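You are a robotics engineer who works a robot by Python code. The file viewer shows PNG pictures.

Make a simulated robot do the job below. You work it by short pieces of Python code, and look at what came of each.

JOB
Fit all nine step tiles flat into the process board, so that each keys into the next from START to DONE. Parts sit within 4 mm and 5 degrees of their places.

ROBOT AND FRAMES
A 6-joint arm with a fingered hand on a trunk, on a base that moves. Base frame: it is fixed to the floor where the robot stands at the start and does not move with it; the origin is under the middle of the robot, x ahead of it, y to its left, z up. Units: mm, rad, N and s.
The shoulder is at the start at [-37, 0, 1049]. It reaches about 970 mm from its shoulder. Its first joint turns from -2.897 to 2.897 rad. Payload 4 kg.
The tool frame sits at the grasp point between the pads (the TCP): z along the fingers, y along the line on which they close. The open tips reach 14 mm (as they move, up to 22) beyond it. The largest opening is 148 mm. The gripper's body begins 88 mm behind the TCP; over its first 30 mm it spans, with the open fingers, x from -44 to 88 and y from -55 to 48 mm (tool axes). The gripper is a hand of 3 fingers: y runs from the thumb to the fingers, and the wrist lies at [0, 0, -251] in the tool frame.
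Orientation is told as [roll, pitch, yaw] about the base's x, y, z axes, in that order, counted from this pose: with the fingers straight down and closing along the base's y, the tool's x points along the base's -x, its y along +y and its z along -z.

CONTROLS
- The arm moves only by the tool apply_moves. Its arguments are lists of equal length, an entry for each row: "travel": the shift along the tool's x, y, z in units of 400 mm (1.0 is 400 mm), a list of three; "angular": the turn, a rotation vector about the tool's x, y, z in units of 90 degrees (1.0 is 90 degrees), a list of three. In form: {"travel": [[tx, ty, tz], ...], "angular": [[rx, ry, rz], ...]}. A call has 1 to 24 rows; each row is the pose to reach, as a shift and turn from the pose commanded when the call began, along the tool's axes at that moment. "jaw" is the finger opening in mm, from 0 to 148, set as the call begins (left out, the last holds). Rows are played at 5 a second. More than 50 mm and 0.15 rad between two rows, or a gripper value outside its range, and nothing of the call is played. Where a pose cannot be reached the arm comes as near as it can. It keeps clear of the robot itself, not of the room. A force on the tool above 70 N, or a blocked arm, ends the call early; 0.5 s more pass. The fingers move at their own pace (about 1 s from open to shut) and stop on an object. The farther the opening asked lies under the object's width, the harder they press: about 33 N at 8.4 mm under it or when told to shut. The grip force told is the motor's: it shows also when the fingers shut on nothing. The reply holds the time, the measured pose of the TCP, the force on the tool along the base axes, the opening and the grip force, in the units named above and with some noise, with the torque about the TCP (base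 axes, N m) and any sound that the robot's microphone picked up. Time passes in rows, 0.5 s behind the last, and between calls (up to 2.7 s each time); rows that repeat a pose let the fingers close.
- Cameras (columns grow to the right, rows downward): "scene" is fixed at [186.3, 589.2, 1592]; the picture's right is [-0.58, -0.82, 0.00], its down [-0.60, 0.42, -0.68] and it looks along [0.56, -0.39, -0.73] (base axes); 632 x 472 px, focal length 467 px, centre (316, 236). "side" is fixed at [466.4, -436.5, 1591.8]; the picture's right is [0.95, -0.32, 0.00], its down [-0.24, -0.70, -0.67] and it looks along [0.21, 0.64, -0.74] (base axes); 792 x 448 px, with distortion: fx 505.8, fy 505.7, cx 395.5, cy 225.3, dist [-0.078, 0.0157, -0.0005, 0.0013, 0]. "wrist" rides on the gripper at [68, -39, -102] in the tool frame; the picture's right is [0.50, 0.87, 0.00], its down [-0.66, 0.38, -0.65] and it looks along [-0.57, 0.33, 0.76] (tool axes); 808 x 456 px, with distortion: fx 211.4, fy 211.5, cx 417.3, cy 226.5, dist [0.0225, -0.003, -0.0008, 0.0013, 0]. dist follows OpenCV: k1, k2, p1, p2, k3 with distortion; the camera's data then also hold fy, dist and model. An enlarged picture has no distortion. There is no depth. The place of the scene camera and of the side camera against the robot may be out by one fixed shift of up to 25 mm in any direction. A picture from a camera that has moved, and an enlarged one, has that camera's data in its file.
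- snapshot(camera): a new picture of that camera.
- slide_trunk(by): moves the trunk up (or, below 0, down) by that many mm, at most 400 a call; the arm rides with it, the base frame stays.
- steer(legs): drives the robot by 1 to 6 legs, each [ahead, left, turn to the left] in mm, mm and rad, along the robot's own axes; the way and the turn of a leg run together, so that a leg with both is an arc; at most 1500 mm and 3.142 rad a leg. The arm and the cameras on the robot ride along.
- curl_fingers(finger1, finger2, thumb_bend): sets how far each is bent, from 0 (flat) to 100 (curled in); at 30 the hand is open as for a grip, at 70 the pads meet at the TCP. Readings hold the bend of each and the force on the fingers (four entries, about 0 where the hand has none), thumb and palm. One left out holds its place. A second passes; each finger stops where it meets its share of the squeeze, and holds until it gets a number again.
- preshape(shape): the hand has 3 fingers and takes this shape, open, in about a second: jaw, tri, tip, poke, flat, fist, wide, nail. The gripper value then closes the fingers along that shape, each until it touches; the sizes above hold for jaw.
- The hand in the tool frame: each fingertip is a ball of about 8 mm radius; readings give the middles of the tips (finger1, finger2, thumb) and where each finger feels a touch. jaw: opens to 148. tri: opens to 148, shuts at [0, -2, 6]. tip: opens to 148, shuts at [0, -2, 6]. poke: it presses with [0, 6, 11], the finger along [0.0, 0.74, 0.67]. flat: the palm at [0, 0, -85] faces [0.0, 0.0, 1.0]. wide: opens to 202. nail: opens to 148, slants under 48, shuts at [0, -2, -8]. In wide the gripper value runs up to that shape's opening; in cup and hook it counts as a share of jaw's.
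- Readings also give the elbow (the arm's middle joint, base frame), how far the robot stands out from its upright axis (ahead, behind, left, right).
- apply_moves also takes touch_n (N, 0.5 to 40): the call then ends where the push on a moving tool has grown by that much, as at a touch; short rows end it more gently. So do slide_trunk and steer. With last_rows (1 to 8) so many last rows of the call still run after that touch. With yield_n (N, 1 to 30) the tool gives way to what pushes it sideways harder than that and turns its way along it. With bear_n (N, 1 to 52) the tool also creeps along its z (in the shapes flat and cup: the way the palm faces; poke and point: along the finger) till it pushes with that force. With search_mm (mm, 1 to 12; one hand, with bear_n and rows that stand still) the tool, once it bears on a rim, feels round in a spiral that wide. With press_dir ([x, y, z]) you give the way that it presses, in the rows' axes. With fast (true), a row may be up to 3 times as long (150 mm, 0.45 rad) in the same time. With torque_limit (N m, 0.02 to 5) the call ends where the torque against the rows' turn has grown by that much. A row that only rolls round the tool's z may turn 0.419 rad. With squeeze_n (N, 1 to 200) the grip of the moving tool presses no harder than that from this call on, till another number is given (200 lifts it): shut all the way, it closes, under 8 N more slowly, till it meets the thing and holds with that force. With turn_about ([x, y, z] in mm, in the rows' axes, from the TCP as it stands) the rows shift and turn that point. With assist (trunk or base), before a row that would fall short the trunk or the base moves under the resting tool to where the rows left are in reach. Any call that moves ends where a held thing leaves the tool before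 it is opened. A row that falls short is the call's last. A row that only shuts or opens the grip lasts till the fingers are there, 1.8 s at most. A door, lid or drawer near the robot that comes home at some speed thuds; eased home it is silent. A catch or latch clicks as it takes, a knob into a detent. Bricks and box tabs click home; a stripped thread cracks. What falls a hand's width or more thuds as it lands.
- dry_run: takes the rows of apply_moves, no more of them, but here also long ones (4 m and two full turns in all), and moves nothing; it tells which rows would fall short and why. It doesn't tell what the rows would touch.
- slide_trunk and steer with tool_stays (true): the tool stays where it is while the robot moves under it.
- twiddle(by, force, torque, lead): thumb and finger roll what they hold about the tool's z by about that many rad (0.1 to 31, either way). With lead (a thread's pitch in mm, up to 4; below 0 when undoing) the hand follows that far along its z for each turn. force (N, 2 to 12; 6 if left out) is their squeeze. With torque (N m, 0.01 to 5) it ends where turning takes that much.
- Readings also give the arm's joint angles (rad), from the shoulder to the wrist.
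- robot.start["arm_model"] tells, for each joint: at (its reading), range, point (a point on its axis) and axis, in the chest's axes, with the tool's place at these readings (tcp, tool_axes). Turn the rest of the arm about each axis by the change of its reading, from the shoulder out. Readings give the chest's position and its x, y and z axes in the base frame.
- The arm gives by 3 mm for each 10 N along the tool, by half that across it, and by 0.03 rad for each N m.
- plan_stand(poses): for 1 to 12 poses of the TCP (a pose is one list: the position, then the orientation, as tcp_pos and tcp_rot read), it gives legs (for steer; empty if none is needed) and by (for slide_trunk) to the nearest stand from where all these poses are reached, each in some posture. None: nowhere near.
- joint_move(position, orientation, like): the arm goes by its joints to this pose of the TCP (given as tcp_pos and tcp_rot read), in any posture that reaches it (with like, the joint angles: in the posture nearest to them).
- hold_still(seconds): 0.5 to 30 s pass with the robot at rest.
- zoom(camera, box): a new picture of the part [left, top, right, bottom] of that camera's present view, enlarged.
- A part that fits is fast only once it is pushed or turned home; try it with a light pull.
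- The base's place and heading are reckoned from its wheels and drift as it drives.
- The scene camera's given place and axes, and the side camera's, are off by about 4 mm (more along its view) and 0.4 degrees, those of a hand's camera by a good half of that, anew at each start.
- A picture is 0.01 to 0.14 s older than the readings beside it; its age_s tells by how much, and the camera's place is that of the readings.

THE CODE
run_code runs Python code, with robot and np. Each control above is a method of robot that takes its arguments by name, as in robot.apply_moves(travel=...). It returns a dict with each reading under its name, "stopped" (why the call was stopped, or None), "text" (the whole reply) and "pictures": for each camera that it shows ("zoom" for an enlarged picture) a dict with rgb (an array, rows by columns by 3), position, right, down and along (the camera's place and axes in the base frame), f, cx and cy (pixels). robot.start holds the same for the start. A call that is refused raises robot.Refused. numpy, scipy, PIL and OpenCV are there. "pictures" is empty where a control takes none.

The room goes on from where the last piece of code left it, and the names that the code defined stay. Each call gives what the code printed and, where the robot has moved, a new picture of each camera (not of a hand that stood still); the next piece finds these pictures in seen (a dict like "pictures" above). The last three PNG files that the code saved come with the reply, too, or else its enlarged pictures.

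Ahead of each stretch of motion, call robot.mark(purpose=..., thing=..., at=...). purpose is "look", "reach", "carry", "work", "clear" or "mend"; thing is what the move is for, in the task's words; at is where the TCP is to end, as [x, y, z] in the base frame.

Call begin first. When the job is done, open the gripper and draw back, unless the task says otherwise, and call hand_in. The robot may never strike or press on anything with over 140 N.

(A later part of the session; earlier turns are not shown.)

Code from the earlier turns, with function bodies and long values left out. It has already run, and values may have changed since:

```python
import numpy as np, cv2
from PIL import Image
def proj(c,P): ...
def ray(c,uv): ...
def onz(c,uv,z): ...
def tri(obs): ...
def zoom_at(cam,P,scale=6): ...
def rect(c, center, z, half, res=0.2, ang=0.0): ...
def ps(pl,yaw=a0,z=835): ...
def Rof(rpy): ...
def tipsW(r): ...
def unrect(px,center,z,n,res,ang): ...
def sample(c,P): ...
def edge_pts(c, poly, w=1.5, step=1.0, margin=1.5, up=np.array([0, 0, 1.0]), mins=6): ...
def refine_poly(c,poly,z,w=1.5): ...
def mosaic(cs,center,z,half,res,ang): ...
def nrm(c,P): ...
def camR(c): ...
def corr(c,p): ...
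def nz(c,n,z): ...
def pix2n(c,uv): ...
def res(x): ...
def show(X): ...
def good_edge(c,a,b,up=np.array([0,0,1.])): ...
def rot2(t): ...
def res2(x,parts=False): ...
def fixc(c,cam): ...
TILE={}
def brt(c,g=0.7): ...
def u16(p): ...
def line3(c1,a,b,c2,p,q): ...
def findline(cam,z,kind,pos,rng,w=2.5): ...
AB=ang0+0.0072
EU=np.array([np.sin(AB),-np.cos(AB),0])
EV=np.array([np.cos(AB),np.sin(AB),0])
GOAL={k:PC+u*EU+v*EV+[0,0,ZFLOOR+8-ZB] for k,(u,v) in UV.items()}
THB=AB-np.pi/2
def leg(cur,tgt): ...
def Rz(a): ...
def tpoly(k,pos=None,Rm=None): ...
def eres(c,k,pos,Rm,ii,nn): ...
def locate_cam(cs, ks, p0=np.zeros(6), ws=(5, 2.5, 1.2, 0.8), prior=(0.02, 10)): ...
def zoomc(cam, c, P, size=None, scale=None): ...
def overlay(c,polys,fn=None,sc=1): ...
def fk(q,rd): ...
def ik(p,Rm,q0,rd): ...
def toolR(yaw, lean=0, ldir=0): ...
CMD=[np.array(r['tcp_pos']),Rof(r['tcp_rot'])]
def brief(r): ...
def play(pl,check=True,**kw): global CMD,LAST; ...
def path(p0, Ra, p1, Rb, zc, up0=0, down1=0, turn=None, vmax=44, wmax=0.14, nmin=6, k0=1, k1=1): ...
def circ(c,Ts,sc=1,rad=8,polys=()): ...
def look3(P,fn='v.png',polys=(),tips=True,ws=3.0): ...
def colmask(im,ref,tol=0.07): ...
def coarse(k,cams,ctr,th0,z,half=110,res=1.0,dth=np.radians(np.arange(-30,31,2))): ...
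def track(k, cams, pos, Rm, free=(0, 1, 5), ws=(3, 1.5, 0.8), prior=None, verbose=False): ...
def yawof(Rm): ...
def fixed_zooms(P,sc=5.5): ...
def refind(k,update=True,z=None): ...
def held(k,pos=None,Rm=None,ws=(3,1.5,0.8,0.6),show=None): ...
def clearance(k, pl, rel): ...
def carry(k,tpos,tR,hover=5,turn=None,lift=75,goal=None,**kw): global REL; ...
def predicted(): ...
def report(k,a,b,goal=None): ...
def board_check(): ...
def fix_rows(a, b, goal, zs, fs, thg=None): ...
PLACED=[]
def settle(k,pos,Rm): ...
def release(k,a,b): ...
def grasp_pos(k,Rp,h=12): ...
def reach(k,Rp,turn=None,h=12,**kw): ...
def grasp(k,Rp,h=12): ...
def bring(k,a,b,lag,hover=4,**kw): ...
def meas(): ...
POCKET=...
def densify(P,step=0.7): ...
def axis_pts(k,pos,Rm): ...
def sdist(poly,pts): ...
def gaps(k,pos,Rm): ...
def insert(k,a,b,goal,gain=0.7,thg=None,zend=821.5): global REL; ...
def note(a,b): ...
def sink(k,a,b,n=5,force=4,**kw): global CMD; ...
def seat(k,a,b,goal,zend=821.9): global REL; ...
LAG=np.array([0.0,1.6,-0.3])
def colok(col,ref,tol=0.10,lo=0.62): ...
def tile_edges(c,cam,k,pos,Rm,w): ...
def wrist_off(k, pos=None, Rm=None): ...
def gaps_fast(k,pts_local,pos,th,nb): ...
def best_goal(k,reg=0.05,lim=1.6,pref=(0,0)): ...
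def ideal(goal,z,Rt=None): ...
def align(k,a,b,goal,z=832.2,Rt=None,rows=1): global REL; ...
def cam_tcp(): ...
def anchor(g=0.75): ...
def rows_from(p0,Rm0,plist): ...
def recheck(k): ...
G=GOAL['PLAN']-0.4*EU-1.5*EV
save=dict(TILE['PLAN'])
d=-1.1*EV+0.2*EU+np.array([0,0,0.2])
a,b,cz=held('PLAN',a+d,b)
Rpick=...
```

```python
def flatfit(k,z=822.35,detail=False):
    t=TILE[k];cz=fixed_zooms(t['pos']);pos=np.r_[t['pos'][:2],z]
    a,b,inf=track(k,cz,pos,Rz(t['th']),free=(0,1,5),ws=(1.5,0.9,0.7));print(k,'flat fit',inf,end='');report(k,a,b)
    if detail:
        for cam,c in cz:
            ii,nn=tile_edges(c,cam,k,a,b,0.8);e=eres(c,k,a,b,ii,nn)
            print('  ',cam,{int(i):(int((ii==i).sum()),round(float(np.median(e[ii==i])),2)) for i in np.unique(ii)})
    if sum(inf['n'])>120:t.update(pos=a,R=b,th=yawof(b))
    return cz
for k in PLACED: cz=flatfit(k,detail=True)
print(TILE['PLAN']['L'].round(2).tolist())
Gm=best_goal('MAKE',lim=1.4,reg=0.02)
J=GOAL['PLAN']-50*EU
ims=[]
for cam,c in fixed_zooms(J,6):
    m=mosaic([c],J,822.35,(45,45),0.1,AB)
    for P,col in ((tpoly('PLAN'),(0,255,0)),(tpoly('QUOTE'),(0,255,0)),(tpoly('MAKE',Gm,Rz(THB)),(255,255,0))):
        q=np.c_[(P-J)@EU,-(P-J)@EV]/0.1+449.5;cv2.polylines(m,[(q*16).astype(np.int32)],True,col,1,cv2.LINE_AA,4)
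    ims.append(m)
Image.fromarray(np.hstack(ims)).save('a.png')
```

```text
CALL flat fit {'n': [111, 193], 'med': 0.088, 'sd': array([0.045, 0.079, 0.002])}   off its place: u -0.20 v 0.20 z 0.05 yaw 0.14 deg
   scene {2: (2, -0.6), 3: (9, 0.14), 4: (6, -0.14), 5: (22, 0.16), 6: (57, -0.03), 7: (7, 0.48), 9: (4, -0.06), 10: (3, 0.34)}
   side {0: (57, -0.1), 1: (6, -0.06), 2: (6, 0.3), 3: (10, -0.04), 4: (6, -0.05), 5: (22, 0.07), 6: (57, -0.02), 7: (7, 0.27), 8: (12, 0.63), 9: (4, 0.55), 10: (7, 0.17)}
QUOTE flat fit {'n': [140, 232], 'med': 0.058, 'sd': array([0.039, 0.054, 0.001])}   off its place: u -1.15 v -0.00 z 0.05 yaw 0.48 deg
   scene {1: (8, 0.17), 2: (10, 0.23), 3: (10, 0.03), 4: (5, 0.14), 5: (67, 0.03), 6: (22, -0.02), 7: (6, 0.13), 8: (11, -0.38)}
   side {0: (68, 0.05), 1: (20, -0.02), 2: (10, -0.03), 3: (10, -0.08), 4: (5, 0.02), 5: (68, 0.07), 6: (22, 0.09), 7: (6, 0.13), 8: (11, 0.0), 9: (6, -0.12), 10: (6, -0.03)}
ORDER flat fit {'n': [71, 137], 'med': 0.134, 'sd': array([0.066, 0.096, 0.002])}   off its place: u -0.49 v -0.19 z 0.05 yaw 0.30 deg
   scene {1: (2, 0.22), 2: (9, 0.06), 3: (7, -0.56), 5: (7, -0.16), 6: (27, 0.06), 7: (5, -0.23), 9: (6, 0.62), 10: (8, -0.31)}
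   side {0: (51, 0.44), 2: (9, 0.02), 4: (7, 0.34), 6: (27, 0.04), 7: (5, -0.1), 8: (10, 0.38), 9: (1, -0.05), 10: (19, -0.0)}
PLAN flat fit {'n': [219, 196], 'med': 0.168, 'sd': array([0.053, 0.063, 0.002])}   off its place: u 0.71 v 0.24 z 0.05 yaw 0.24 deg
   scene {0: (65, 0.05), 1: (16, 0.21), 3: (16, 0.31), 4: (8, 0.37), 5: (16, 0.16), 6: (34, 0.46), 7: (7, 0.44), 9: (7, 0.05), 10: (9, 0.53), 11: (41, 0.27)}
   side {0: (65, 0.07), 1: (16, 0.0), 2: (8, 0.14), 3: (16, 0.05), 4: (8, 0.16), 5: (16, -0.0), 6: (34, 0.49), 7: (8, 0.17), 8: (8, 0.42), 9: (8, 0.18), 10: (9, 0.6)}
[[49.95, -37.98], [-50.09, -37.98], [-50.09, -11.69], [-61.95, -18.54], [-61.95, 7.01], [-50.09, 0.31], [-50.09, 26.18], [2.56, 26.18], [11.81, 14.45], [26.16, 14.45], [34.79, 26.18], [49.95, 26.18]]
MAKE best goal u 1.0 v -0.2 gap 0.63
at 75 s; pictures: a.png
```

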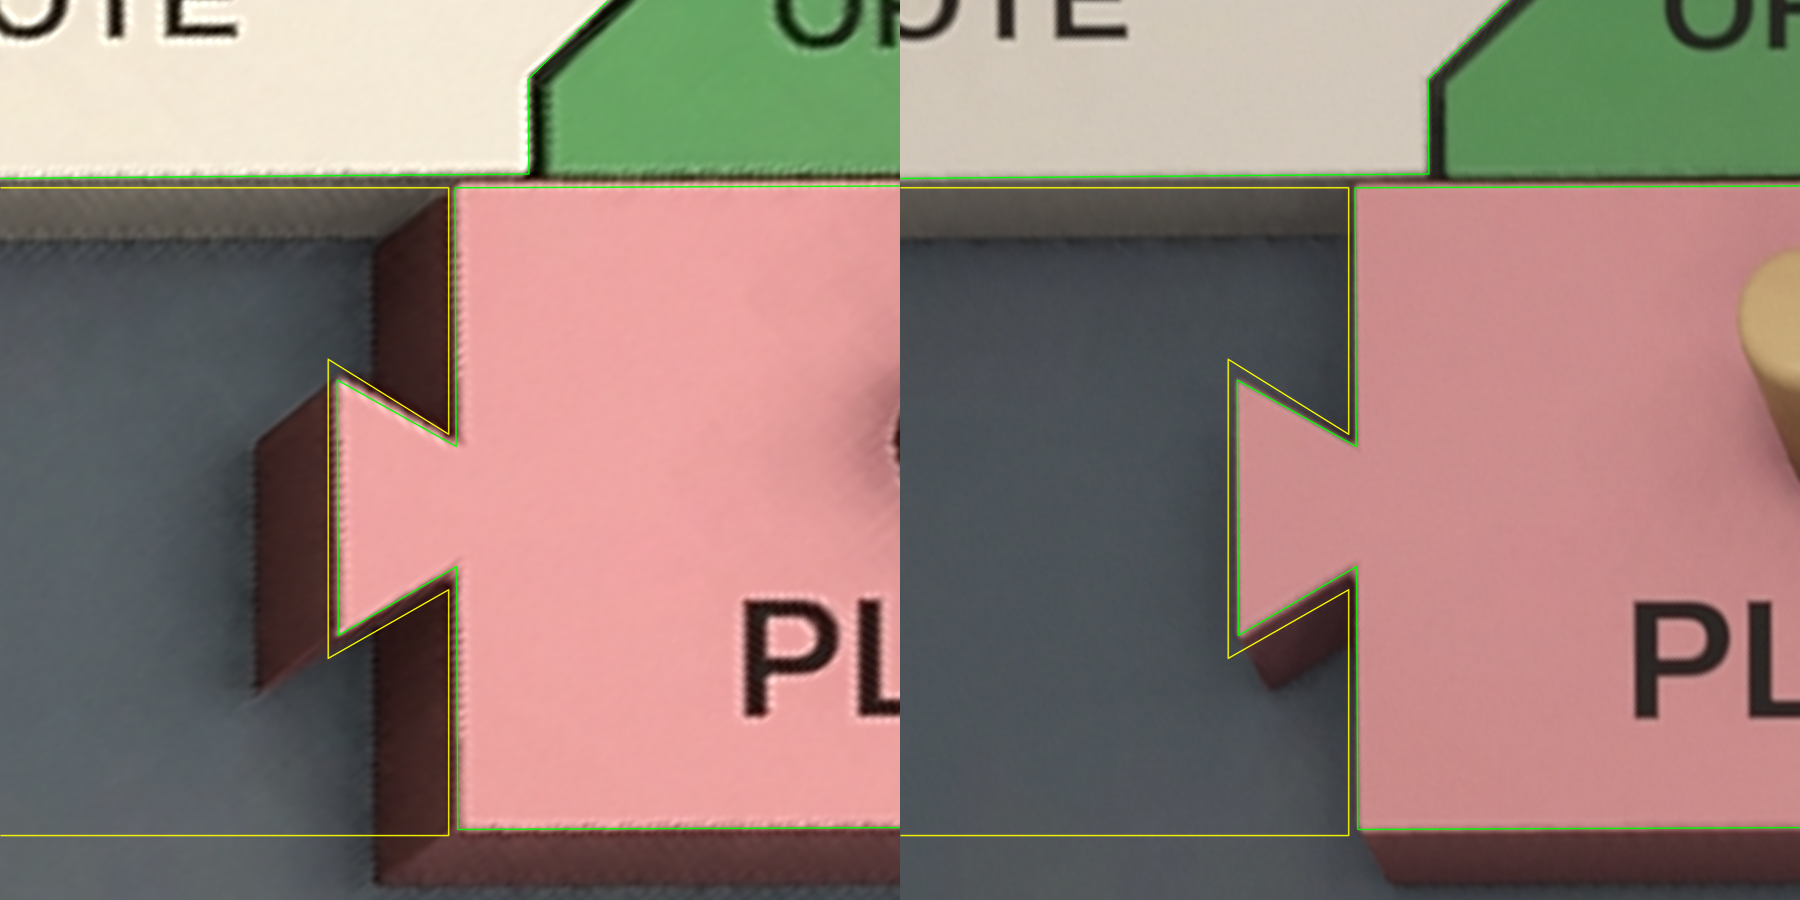

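```python
def grow(L,ds):
    n=len(L);D=np.roll(L,-1,0)-L;D/=np.linalg.norm(D,axis=1,keepdims=True);N=np.c_[-D[:,1],D[:,0]]
    c=(N*L).sum(1)+ds
    return np.array([np.linalg.solve(np.array([N[i-1],N[i]]),[c[i-1],c[i]]) for i in range(n)])
TILE['PLAN']['L']=grow(TILE['PLAN']['L'],np.array([.25,.15,.25,.18,.15,.15,.2,.15,.2,.1,.2,.2]))
flatfit('PLAN',detail=True)
def best_goal(k,reg=0.05,lim=1.6,pref=(0,0),yaws=(0,),cap=1.6):
    pl_=densify(np.c_[TILE[k]['L'],np.zeros(len(TILE[k]['L']))],1.5)[:,:2]
    nb=[tpoly(j) for j in PLACED if j!=k and np.linalg.norm(TILE[j]['pos']-GOAL[k])<135]
    def g_(x):
        pos=GOAL[k]+x[0]*EU+x[1]*EV;th=THB+np.radians(x[2]);me=tpoly(k,pos,Rz(th))
        return min([gaps_fast(k,pl_,pos,th,nb)]+[-sdist(me,P[:,:2]).max() for P in nb+[POCKET]])
    best=None
    for y in yaws:
      for u in np.arange(-lim,lim+.01,.2):
        for v in np.arange(-lim,lim+.01,.2):
            g=g_((u,v,y));s=min(g,cap)-reg*np.hypot(u-pref[0],v-pref[1])-0.05*abs(y)
            if best is None or s>best[0]:best=(s,g,u,v,y)
    print(k,'best goal u %.1f v %.1f yaw %.2f gap %.2f'%(best[2],best[3],best[4],best[1]));return GOAL[k]+best[2]*EU+best[3]*EV,Rz(THB+np.radians(best[4]))
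G,Rt=best_goal('MAKE',lim=1.4,reg=0.02,yaws=(0,.25,.5))
anchor()
a,b=grasp('MAKE',Rpick,h=11.7)
turn=(THB-yawof(b))%(2*np.pi);print(np.degrees(turn))
HIST=[]
a,b=bring('MAKE',a,b,lag=LAG+[2.5,-0.8,-0.5],goal=G,hover=5,turn=turn,wmax=0.2);note(a,b)
print(gaps('MAKE',a,b));board_check()
_=look3(a+[0,0,5],polys=[tpoly('MAKE',a,b),tpoly('PLAN')],tips=False)
```

```text
PLAN flat fit {'n': [221, 196], 'med': 0.065, 'sd': array([0.038, 0.048, 0.001])}   off its place: u 0.77 v 0.47 z 0.05 yaw 0.28 deg
   scene {0: (65, 0.02), 1: (16, 0.14), 3: (16, 0.18), 4: (8, 0.01), 5: (16, 0.03), 6: (33, 0.05), 7: (8, 0.09), 9: (8, -0.09), 10: (9, 0.07), 11: (42, -0.0)}
   side {0: (65, 0.04), 1: (16, -0.07), 2: (8, 0.02), 3: (16, -0.07), 4: (8, -0.18), 5: (16, -0.11), 6: (34, 0.09), 7: (8, -0.16), 8: (8, -0.0), 9: (8, -0.04), 10: (9, 0.15)}
MAKE best goal u 0.8 v -0.0 yaw 0.50 gap 0.71
   anchor [-0.44  0.19 -0.62]
stopped None | t 76.6 tcp [724.1, 389.7, 831.6] [0.0, -0.004, -2.302] F [0.1, 0.6, 0.3] Tq [0.0, -0.04, 0.01] open 35.2 grip 0.2
   ff [0.0, 0.1, 0.1, 0.0, 0.1, 0.0] tips [[22.1, 12.4, 6.0], [-21.5, 13.5, 5.8], [0.2, -25.0, 6.5]] q [-0.562, 1.098, 0.0, 1.141, -0.051, 0.845, 1.532] chest [236.1, -62.9, 1169.8]
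    ["joints allow a turn about the tool's z of: [1.396, -4.538]"]
   meas-cmd [ 0.5  -1.72 -0.04] [-0.003   0.0027 -0.002 ]
   tips over tile [[25.2, 7.8, 11.3], [-3.1, -25.4, 11.7], [-17.3, 16.5, 10.9]]
stopped None | t 78.3 tcp [724.0, 389.5, 831.8] [0.0, -0.004, -2.302] F [0.4, 0.5, 0.2] Tq [0.01, 0.0, 0.0] open 7.8 grip 12.8
   ff [13.2, 12.9, 0.0, 0.0, 13.5, 0.1] tips [[9.0, 6.5, 6.8], [-10.4, 6.1, 5.1], [0.0, -13.9, 5.6]] q [-0.562, 1.098, 0.0, 1.143, -0.051, 0.845, 1.532] chest [236.1, -63.0, 1169.8]
    ['mean force: [0.07, 0.04, 0.19]', 'touch: [[4.4, 3.3, 5.4], [-5.8, 3.1, 5.8], [-0.1, -8.3, 6.2]]', "joints allow a turn about the tool's z of: [1.396, -4.538]"]
   meas-cmd [ 0.4  -1.92  0.16] [-0.003   0.0027 -0.002 ]
MAKE pos [720.41 388.55 814.72] yaw 127.49 tilt(up xy, deg) [0.44 0.62] {'n': [108, 139], 'med': 0.057, 'sd': array([0.086, 0.069, 0.097, 0.003, 0.002, 0.002])}
   tips - knob [ 2.9  0.9 11.2]
155.9218156230911
18 rows; clearance (1000000000.0, None) top 900.0
stopped None | t 82.4 tcp [926.2, -8.4, 853.1] [-0.002, 0.019, 0.419] F [0.8, -0.3, -0.2] Tq [0.04, -0.02, 0.04] open 7.8 grip 12.8
   ff [12.6, 12.0, 0.1, 0.0, 13.5, 0.0] tips [[9.0, 6.5, 6.8], [-10.4, 6.1, 5.1], [0.0, -13.9, 5.6]] q [0.127, 1.122, 0.0, 0.99, 0.002, 0.976, -1.911] chest [236.1, -63.0, 1169.9]
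    ['touch: [[4.7, 3.5, 5.7], [-6.1, 2.7, 6.1], [0.0, -8.4, 5.6]]', "joints allow a turn about the tool's z of: [4.887, -1.047]"]
   meas-cmd [ 0.75 -3.18  0.66] [-0.0028  0.0051 -0.0024]
MAKE pos [922.8   -6.12 836.85] yaw -76.14 tilt(up xy, deg) [ 0.1  -0.14] {'n': [124, 147], 'med': 0.044, 'sd': array([0.075, 0.061, 0.087, 0.002, 0.002, 0.002])}
   off its place: u 2.67 v 0.38 z 14.55 yaw 0.45 deg
   pred-actual [ 1.55  0.86 -1.36]
{'rim': 65.79, 'QUOTE': 0.39, 'PLAN': -1.11}
board shift u,v: [(0.03, 0.03), (0.08, -0.12), (-0.01, 0.01), (-0.0, 0.12), (-0.02, 0.04), (0.02, -0.0)]
at 82 s; pictures: scene, wrist, side, v.png
```

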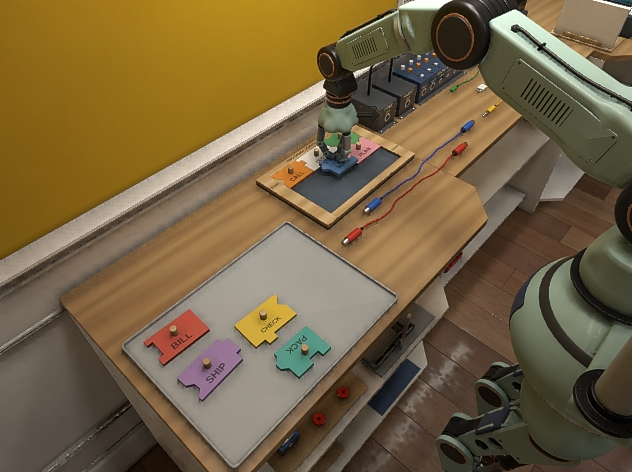

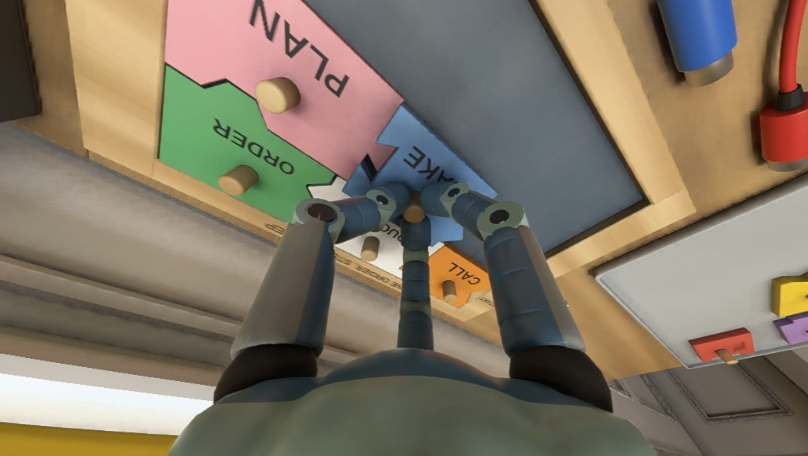

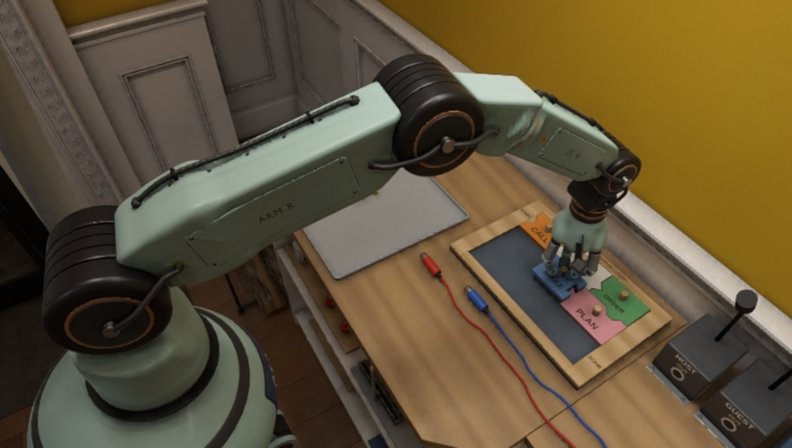

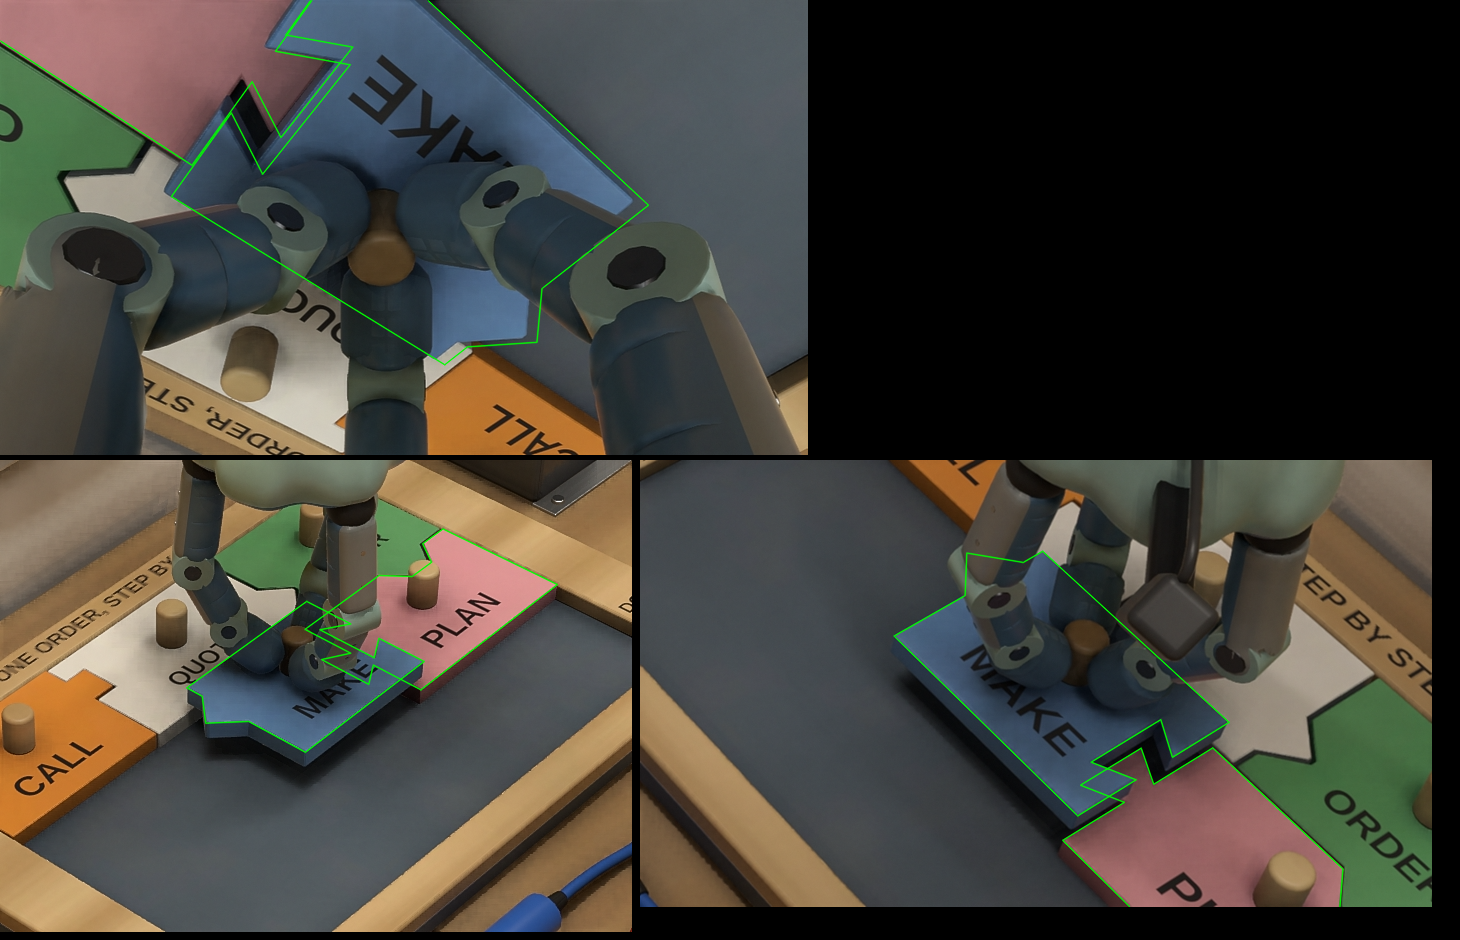

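```python
def gaps(k,pos,Rm):
    pos=pos-8*Rm[:,2];pts=axis_pts(k,pos,Rm);me=tpoly(k,pos,Rm)
    g={'rim':round(float(min(sdist(POCKET,pts).min(),-sdist(me,POCKET[:,:2]).max())),2)}
    for j in PLACED:
        if j!=k:
            d=min(-sdist(tpoly(j),pts).max(),-sdist(me,tpoly(j)[:,:2]).max())
            if d<4:g[j]=round(float(d),2)
    return g
def creep(k,a,b,goal,z):
    global CMD
    d=np.r_[goal[:2]+8*b[:2,2]-a[:2],z-a[2]];L=np.linalg.norm(d);n=max(1,int(np.ceil(L/2.0)));f=max(1.0,L/(0.4*n))
    c0=[CMD[0].copy(),CMD[1].copy()]
    robot.mark(purpose='carry',thing=k+' tile',at=(CMD[0]-[0,0,a[2]-822.3]).round(0).tolist())
    play([(CMD[0],CMD[1])]*n,check=False,bear_n=float(f),press_dir=(CMD[1].T@d/L).tolist())
    a2,b2,cz=held(k,a+d,b);report(k,a2,b2);print('   asked',d.round(2),'got',(a2-a).round(2),'rows',n,'N',round(f,2),'gaps',gaps(k,a2,b2))
    CMD=[c0[0]+(a2-a),c0[1]];return a2,b2
a,b=creep('MAKE',a,b,G,831.8)
if min(gaps('MAKE',a,b).values())>0.38:
    a,b=sink('MAKE',a,b,n=5,force=5)
_=look3(a+[0,0,5],polys=[tpoly('MAKE',a,b),tpoly('PLAN')],tips=False)
```

```text
stopped None | t 83.2 tcp [925.5, -4.7, 847.7] [-0.002, 0.019, 0.419] F [0.4, -0.3, 0.3] Tq [-0.06, -0.04, 0.03] open 7.8 grip 12.4
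   ff [12.7, 11.8, 0.0, 0.0, 13.7, 0.1] tips [[9.4, 4.9, 5.8], [-10.4, 6.1, 5.1], [0.0, -13.9, 5.6]] q [0.124, 1.127, 0.0, 0.995, 0.002, 0.965, -1.908] chest [236.2, -62.9, 1169.9]
    ['mean force: [-0.03, -0.05, -0.83]', 'touch: [[4.8, 2.4, 6.2], [-6.3, 3.2, 5.1], [0.0, -8.1, 6.0]]', "joints allow a turn about the tool's z of: [4.887, -1.047]"]
   meas-cmd [ 0.05  0.52 -4.74] [-0.0028  0.0051 -0.0024]
MAKE pos [921.67  -4.08 832.01] yaw -75.9 tilt(up xy, deg) [ 0.16 -0.2 ] {'n': [123, 147], 'med': 0.046, 'sd': array([0.075, 0.062, 0.087, 0.002, 0.002, 0.002])}
   off its place: u 0.43 v -0.25 z 9.71 yaw 0.68 deg
   asked [-0.79  1.71 -5.05] got [-1.13  2.04 -4.84] rows 3 N 4.49 gaps {'rim': 65.7, 'QUOTE': 0.89, 'PLAN': 0.42}
stopped None | t 84.6 tcp [924.9, -6.7, 839.9] [-0.002, 0.019, 0.419] F [0.6, 0.1, -0.5] Tq [0.0, 0.03, -0.01] open 7.8 grip 12.7
   ff [12.5, 11.7, 0.0, 0.1, 13.6, 0.1] tips [[9.4, 4.9, 5.8], [-10.4, 6.1, 5.1], [0.0, -13.9, 5.6]] q [0.124, 1.145, 0.0, 0.988, 0.002, 0.955, -1.908] chest [236.1, -63.0, 1169.9]
    ['mean force: [0.27, 0.07, -0.19]', 'touch: [[5.3, 2.1, 5.3], [-5.5, 3.9, 6.0], [0.2, -8.1, 6.8]]', "joints allow a turn about the tool's z of: [4.887, -1.047]"]
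   meas-cmd [ 0.58 -3.51 -7.7 ] [-0.0028  0.0051 -0.0024]
MAKE pos [921.61  -4.53 822.35] yaw -75.91 tilt(up xy, deg) [-0.05 -0.07] {'n': [124, 118], 'med': 0.039, 'sd': array([0.079, 0.064, 0.093, 0.002, 0.002, 0.002])}
   off its place: u 0.85 v -0.40 z 0.05 yaw 0.67 deg
   gaps {'rim': 65.58, 'QUOTE': 1.02, 'PLAN': 0.52}
at 85 s; pictures: scene, wrist, side, v.png
```

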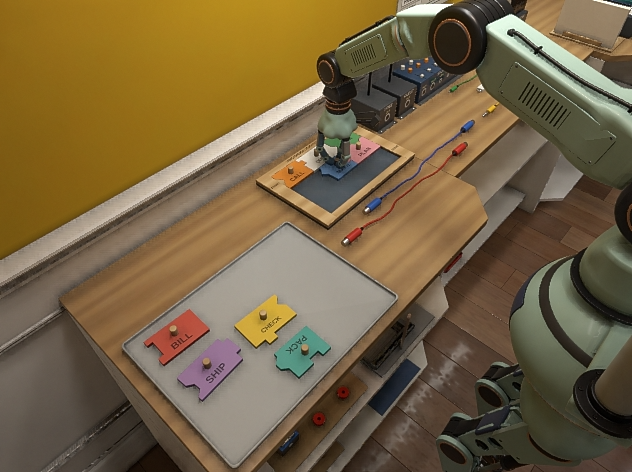

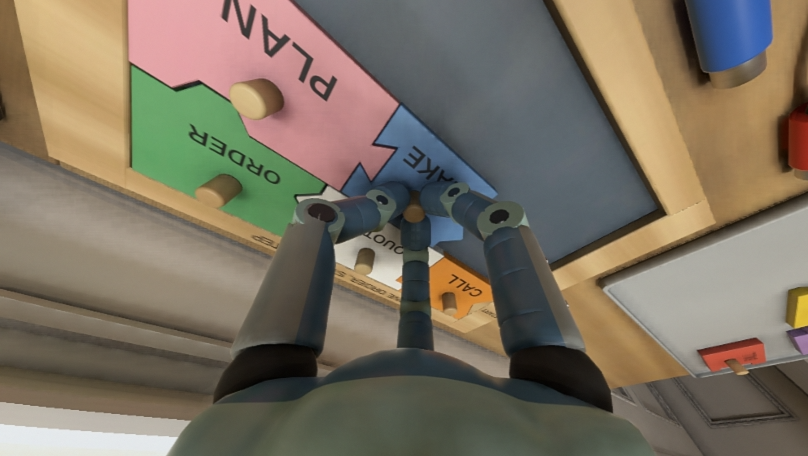

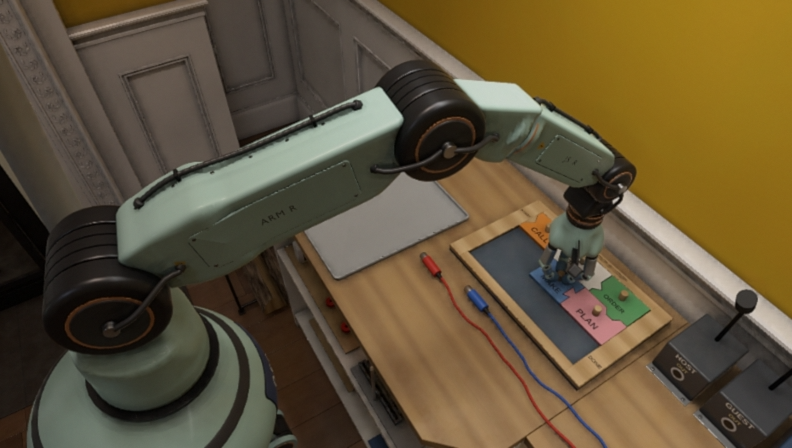

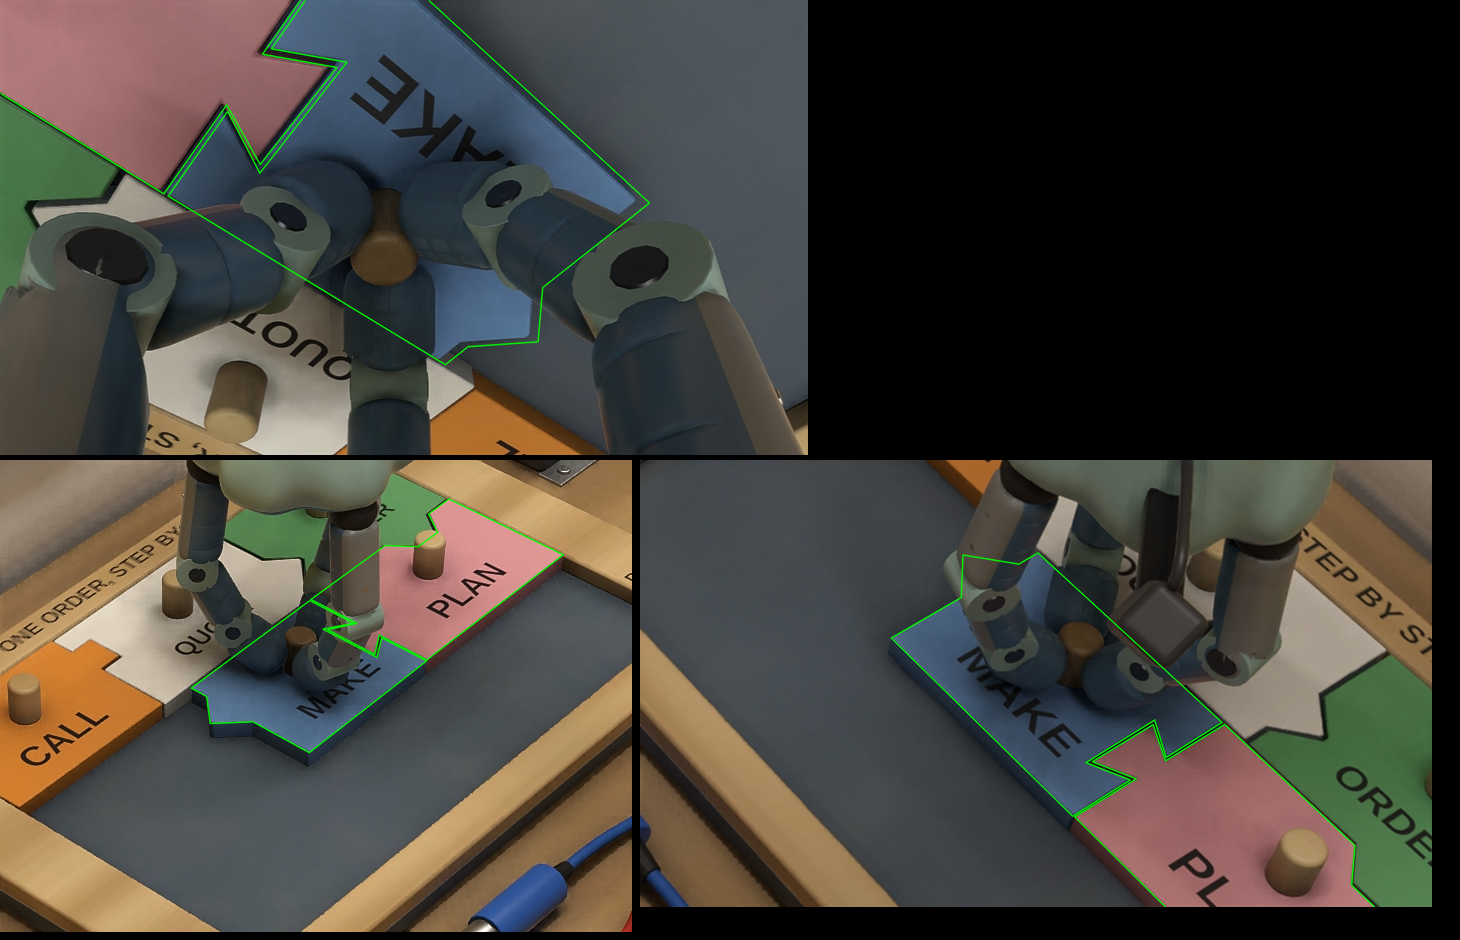

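```python
a,b=seat('MAKE',a,b,GOAL['MAKE']+1.1*EU+1.2*EV,zend=822.4)
assert a[2]<823
release('MAKE',a,b);qa,qb=a,b;anchor()
assert recheck('CHECK')
GC=np.array([0.3,0.3,6.0]);OFFP=np.array([2.5,-0.3,0])
Rpick=toolR(0.42)
r=reach('CHECK',Rpick,h=11.7)
for k in PLACED: flatfit(k)
ok=recheck('CHECK');wrist_off('CHECK')
P=TILE['CHECK']['pos'];_=look3(P+[0,0,15],polys=[tpoly('CHECK')])
```

```text
stopped None | t 85.2 tcp [925.9, -6.1, 837.9] [-0.002, 0.019, 0.419] F [0.2, 0.6, -0.5] Tq [-0.02, -0.01, 0.04] open 7.8 grip 12.5
   ff [12.5, 11.8, 0.0, 0.0, 13.7, 0.0] tips [[9.4, 4.9, 5.8], [-10.4, 6.1, 5.1], [0.0, -13.9, 5.6]] q [0.124, 1.15, 0.0, 0.977, 0.002, 0.96, -1.908] chest [236.1, -63.0, 1169.9]
    ['touch: [[4.7, 1.7, 5.8], [-5.5, 3.0, 5.8], [-0.1, -8.0, 5.4]]', "joints allow a turn about the tool's z of: [4.887, -1.047]"]
   meas-cmd [-0.04 -3.04 -0.09] [-0.0028  0.0051 -0.0024]
MAKE pos [923.52  -5.17 822.18] yaw -76.55 tilt(up xy, deg) [-0.66  0.81] {'n': [115, 115], 'med': 0.044, 'sd': array([0.104, 0.08 , 0.116, 0.003, 0.004, 0.002])}
   off its place: u 1.92 v 1.30 z -0.12 yaw 0.04 deg
stopped None | t 87.6 tcp [926.4, -4.7, 861.1] [-0.002, 0.019, 0.419] F [-0.8, -0.2, 0.5] Tq [-0.03, -0.03, -0.01] open 34.2 grip 0.1
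   ff [0.0, 0.0, 0.1, 0.1, 0.1, 0.0] tips [[21.1, 12.0, 5.3], [-21.2, 12.7, 5.8], [-0.6, -25.4, 5.7]] q [0.126, 1.108, 0.0, 0.995, 0.002, 0.983, -1.908] chest [236.0, -63.0, 1169.9]
    ["joints allow a turn about the tool's z of: [4.887, -1.047]"]
   meas-cmd [ 0.46 -1.64  1.11] [-0.0028  0.0051 -0.0024]
   anchor [ 0.03 -0.16  0.23]
CHECK recheck [-0.07  0.03  0.  ] 0.0 {'n': [219, 24], 'med': 0.035, 'sd': array([0.042, 0.066, 0.001])} OK
15 rows, top 891.0
stopped None | t 91.0 tcp [640.9, 381.4, 852.4] [-0.001, 0.0, 0.417] F [-0.7, 0.5, 0.1] Tq [-0.01, 0.03, -0.02] open 34.2 grip 0.1
   ff [0.0, 0.1, 0.0, 0.0, 0.1, 0.1] tips [[21.1, 12.0, 5.3], [-21.2, 12.7, 5.8], [-0.6, -25.4, 5.7]] q [-0.654, 0.915, 0.0, 1.489, -0.072, 0.684, -1.073] chest [236.1, -63.0, 1169.9]
    ["joints allow a turn about the tool's z of: [4.014, -1.92]"]
   meas-cmd [ 0.51 -1.45 -1.54] [-0.0009 -0.0004 -0.003 ]
CALL flat fit {'n': [194], 'med': 0.086, 'sd': array([0.058, 0.103, 0.002])}   off its place: u -0.23 v 0.18 z 0.05 yaw 0.14 deg
QUOTE flat fit {'n': [232], 'med': 0.04, 'sd': array([0.044, 0.059, 0.001])}   off its place: u -1.16 v 0.33 z 0.05 yaw 0.57 deg
ORDER flat fit {'n': [103], 'med': 0.19, 'sd': array([0.122, 0.193, 0.004])}   off its place: u -1.37 v 0.21 z 0.05 yaw 1.00 deg
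PLAN flat fit {'n': [109, 196], 'med': 0.049, 'sd': array([0.043, 0.053, 0.001])}   off its place: u 0.80 v 0.46 z 0.05 yaw 0.29 deg
MAKE flat fit {'n': [103, 172], 'med': 0.1, 'sd': array([0.057, 0.091, 0.002])}   off its place: u 0.94 v 0.97 z 0.05 yaw 0.74 deg
CHECK recheck [ 0.05 -0.07  0.  ] 0.0 {'n': [185, 172], 'med': 0.058, 'sd': array([0.038, 0.07 , 0.001])} OK
   wrist says offset [ 2.8  -0.35  0.25] knob base in tool [-0.62  1.55 39.75] {'n': [96], 'med': 0.048, 'sd': array([0.171, 0.237, 0.337, 0.002])}
at 91 s; pictures: scene, wrist, side, v.png
```

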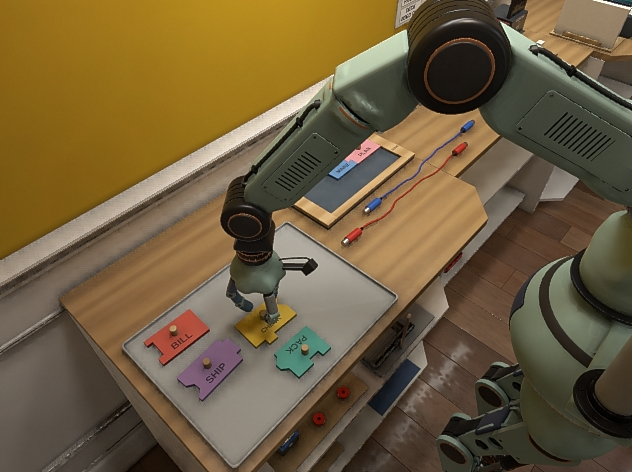

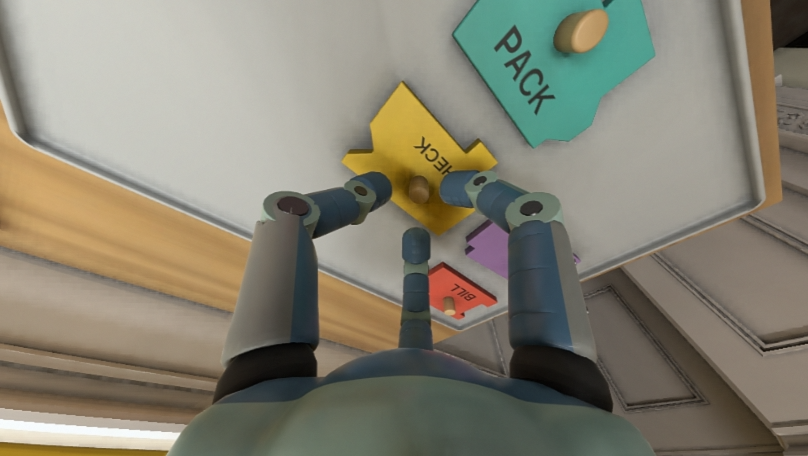

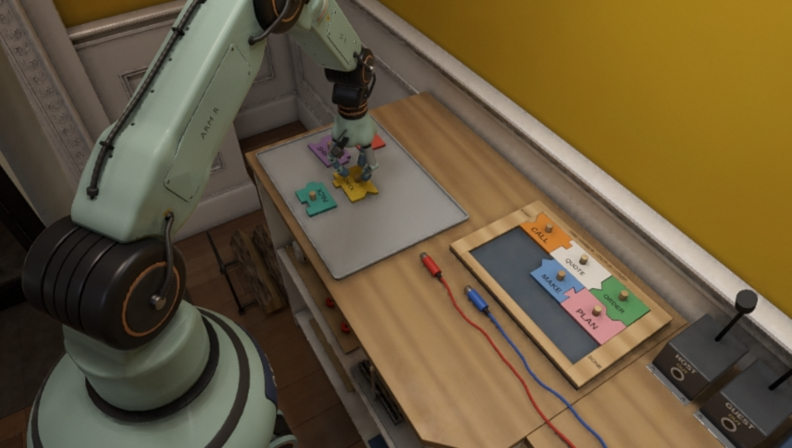

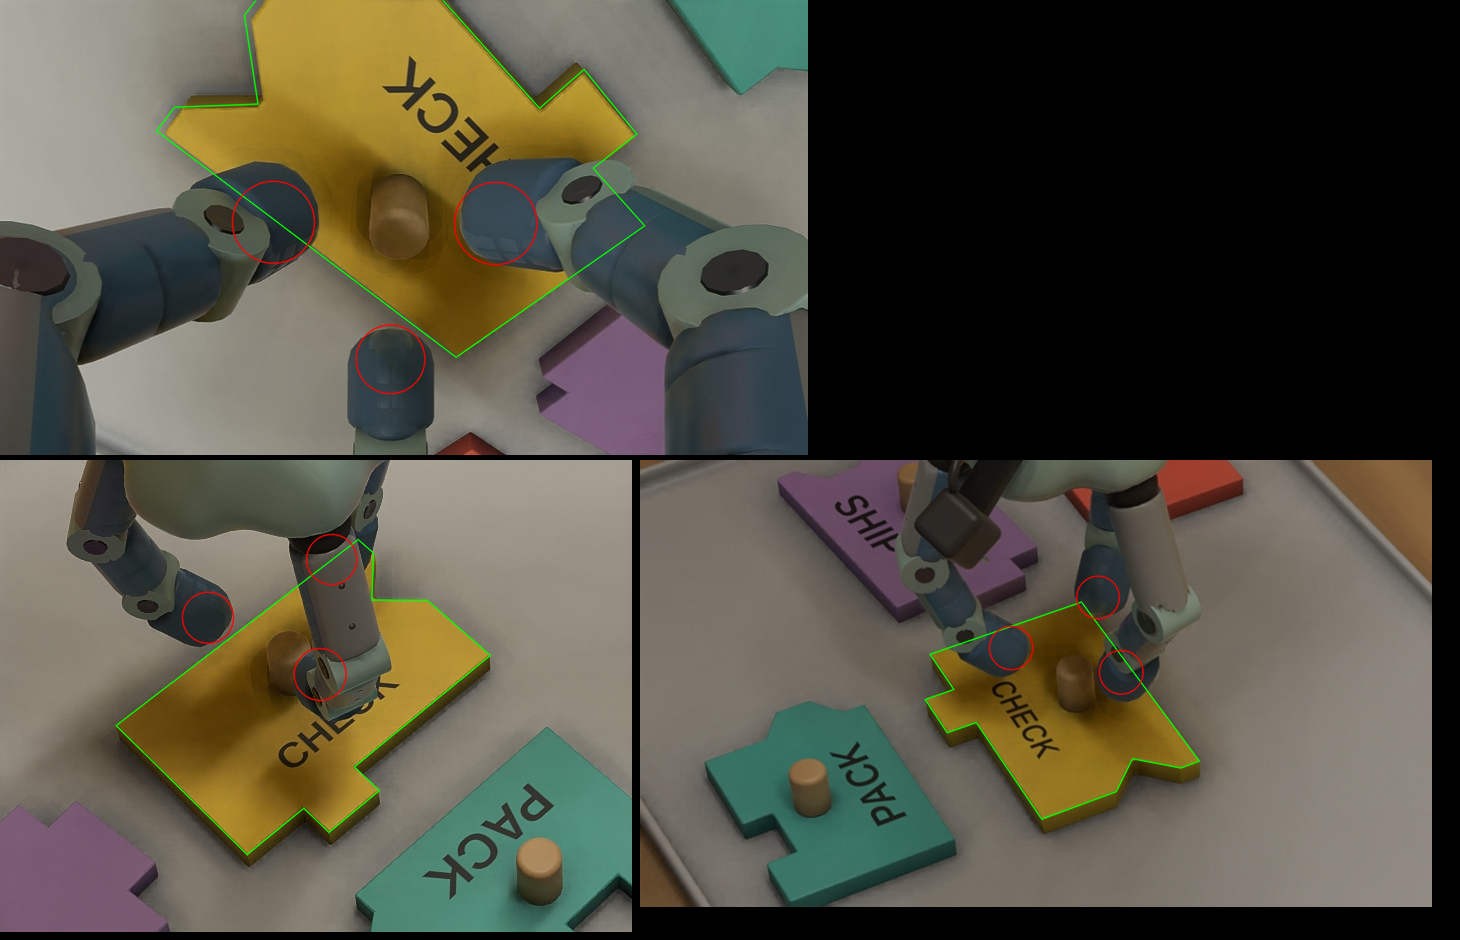

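```python
anchor()
G,Rt=best_goal('CHECK',lim=1.4,reg=0.05,yaws=(0,.3))
a,b=grasp('CHECK',Rpick,h=11.7)
HIST=[]
a,b=bring('CHECK',a,b,lag=LAG+[2.3,-0.6,-0.8],goal=G,hover=5);note(a,b)
board_check()
for k in ('CALL','QUOTE','MAKE'): flatfit(k,detail=(k=='MAKE'))
G,Rt=best_goal('CHECK',lim=1.4,reg=0.05,yaws=(0,.3));print(gaps('CHECK',a,b))
_=look3(a+[0,0,5],polys=[tpoly('CHECK',a,b),tpoly('MAKE'),tpoly('CALL')],tips=False)
```

```text
anchor [ 0.07  0.32 -1.34]
CHECK best goal u -0.0 v -0.4 yaw 0.00 gap 0.96
stopped None | t 92.2 tcp [641.7, 383.5, 831.8] [-0.001, 0.0, 0.417] F [-0.1, 0.2, -0.1] Tq [0.01, 0.02, 0.01] open 34.2 grip 0.1
   ff [0.0, 0.0, 0.0, 0.0, 0.0, 0.0] tips [[21.1, 12.0, 5.3], [-21.2, 12.7, 5.8], [-0.6, -25.4, 5.7]] q [-0.653, 0.956, 0.0, 1.473, -0.073, 0.656, -1.072] chest [236.1, -63.0, 1169.9]
    ["joints allow a turn about the tool's z of: [4.014, -1.92]"]
   meas-cmd [ 1.26 -0.89  0.16] [-0.0009 -0.0004 -0.003 ]
   tips over tile [[-20.0, 2.7, 12.3], [18.4, 20.5, 11.8], [15.0, -22.7, 11.9]]
stopped None | t 93.8 tcp [641.6, 383.4, 831.7] [-0.001, -0.001, 0.419] F [0.5, -0.2, 0.8] Tq [0.01, 0.02, 0.0] open 9.1 grip 18.0
   ff [16.3, 17.3, 0.0, 0.0, 16.8, 0.0] tips [[9.8, 5.2, 7.0], [-11.4, 7.2, 4.9], [-0.7, -11.4, 4.3]] q [-0.653, 0.956, 0.0, 1.473, -0.073, 0.656, -1.072] chest [236.1, -63.0, 1169.8]
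    ['mean force: [-0.08, 0.0, 0.19]', 'touch: [[4.8, 2.6, 5.5], [-6.8, 3.9, 5.0], [0.4, -6.3, 4.7]]', "joints allow a turn about the tool's z of: [4.014, -1.92]"]
   meas-cmd [ 1.16 -0.99  0.06] [-0.0005 -0.0013 -0.001 ]
CHECK pos [639.6  383.11 815.08] yaw -79.57 tilt(up xy, deg) [-0.94  0.23] {'n': [162, 176], 'med': 0.071, 'sd': array([0.059, 0.092, 0.11 , 0.002, 0.003, 0.002])}
   tips - knob [ 2.6  0.9 11.2]
14 rows; clearance (1000000000.0, None) top 900.0
stopped None | t 97.0 tcp [903.1, 84.5, 851.1] [0.012, 0.014, 0.471] F [0.8, 1.2, 0.1] Tq [0.01, -0.01, 0.01] open 8.7 grip 13.1
   ff [11.8, 12.9, 0.1, 0.1, 11.5, 0.0] tips [[9.8, 5.2, 7.0], [-12.0, 7.1, 5.7], [-0.3, -10.9, 6.3]] q [-0.01, 1.096, 0.0, 1.051, 0.007, 0.941, -1.831] chest [236.2, -63.0, 1169.9]
    ['touch: [[4.7, 4.2, 6.5], [-7.3, 4.4, 5.9], [-1.2, -6.3, 6.5]]', "joints allow a turn about the tool's z of: [4.712, -1.047]"]
   meas-cmd [-0.3  -2.23 -0.68] [ 0.0012  0.0013 -0.0011]
CHECK pos [900.01  87.37 834.67] yaw -77.75 tilt(up xy, deg) [0.52 0.13] {'n': [155, 166], 'med': 0.081, 'sd': array([0.097, 0.099, 0.122, 0.002, 0.002, 0.002])}
   off its place: u -1.15 v -0.10 z 12.37 yaw -1.17 deg
   pred-actual [ 2.23 -1.76  0.53]
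board shift u,v: [(0.03, 0.03), (-0.01, 0.01), (-0.0, 0.12), (-0.02, 0.04), (-0.06, 0.01)]
CALL flat fit {'n': [96, 75], 'med': 0.113, 'sd': array([0.073, 0.093, 0.002])}   off its place: u -0.11 v 0.15 z 0.05 yaw 0.28 deg
QUOTE flat fit {'n': [133, 220], 'med': 0.063, 'sd': array([0.041, 0.059, 0.001])}   off its place: u -1.08 v 0.37 z 0.05 yaw 0.58 deg
MAKE flat fit {'n': [144, 172], 'med': 0.112, 'sd': array([0.06 , 0.068, 0.002])}   off its place: u 0.95 v 1.01 z 0.05 yaw 0.79 deg
   scene {0: (52, 0.08), 1: (1, -0.26), 5: (32, 0.13), 6: (15, -0.02), 7: (8, 0.36), 8: (18, -0.0), 9: (8, 0.23), 10: (11, -0.24)}
   side {0: (52, 0.09), 1: (19, -0.06), 3: (10, 0.03), 4: (4, -0.21), 5: (52, 0.24), 6: (1, -0.07), 7: (8, 0.25), 8: (5, 0.69), 9: (8, 0.46), 10: (15, 0.51)}
CHECK best goal u -0.0 v -0.2 yaw 0.00 gap 0.97
{'rim': -0.84, 'CALL': 0.17, 'QUOTE': 1.73, 'MAKE': 1.13}
at 97 s; pictures: scene, wrist, side, v.png
```

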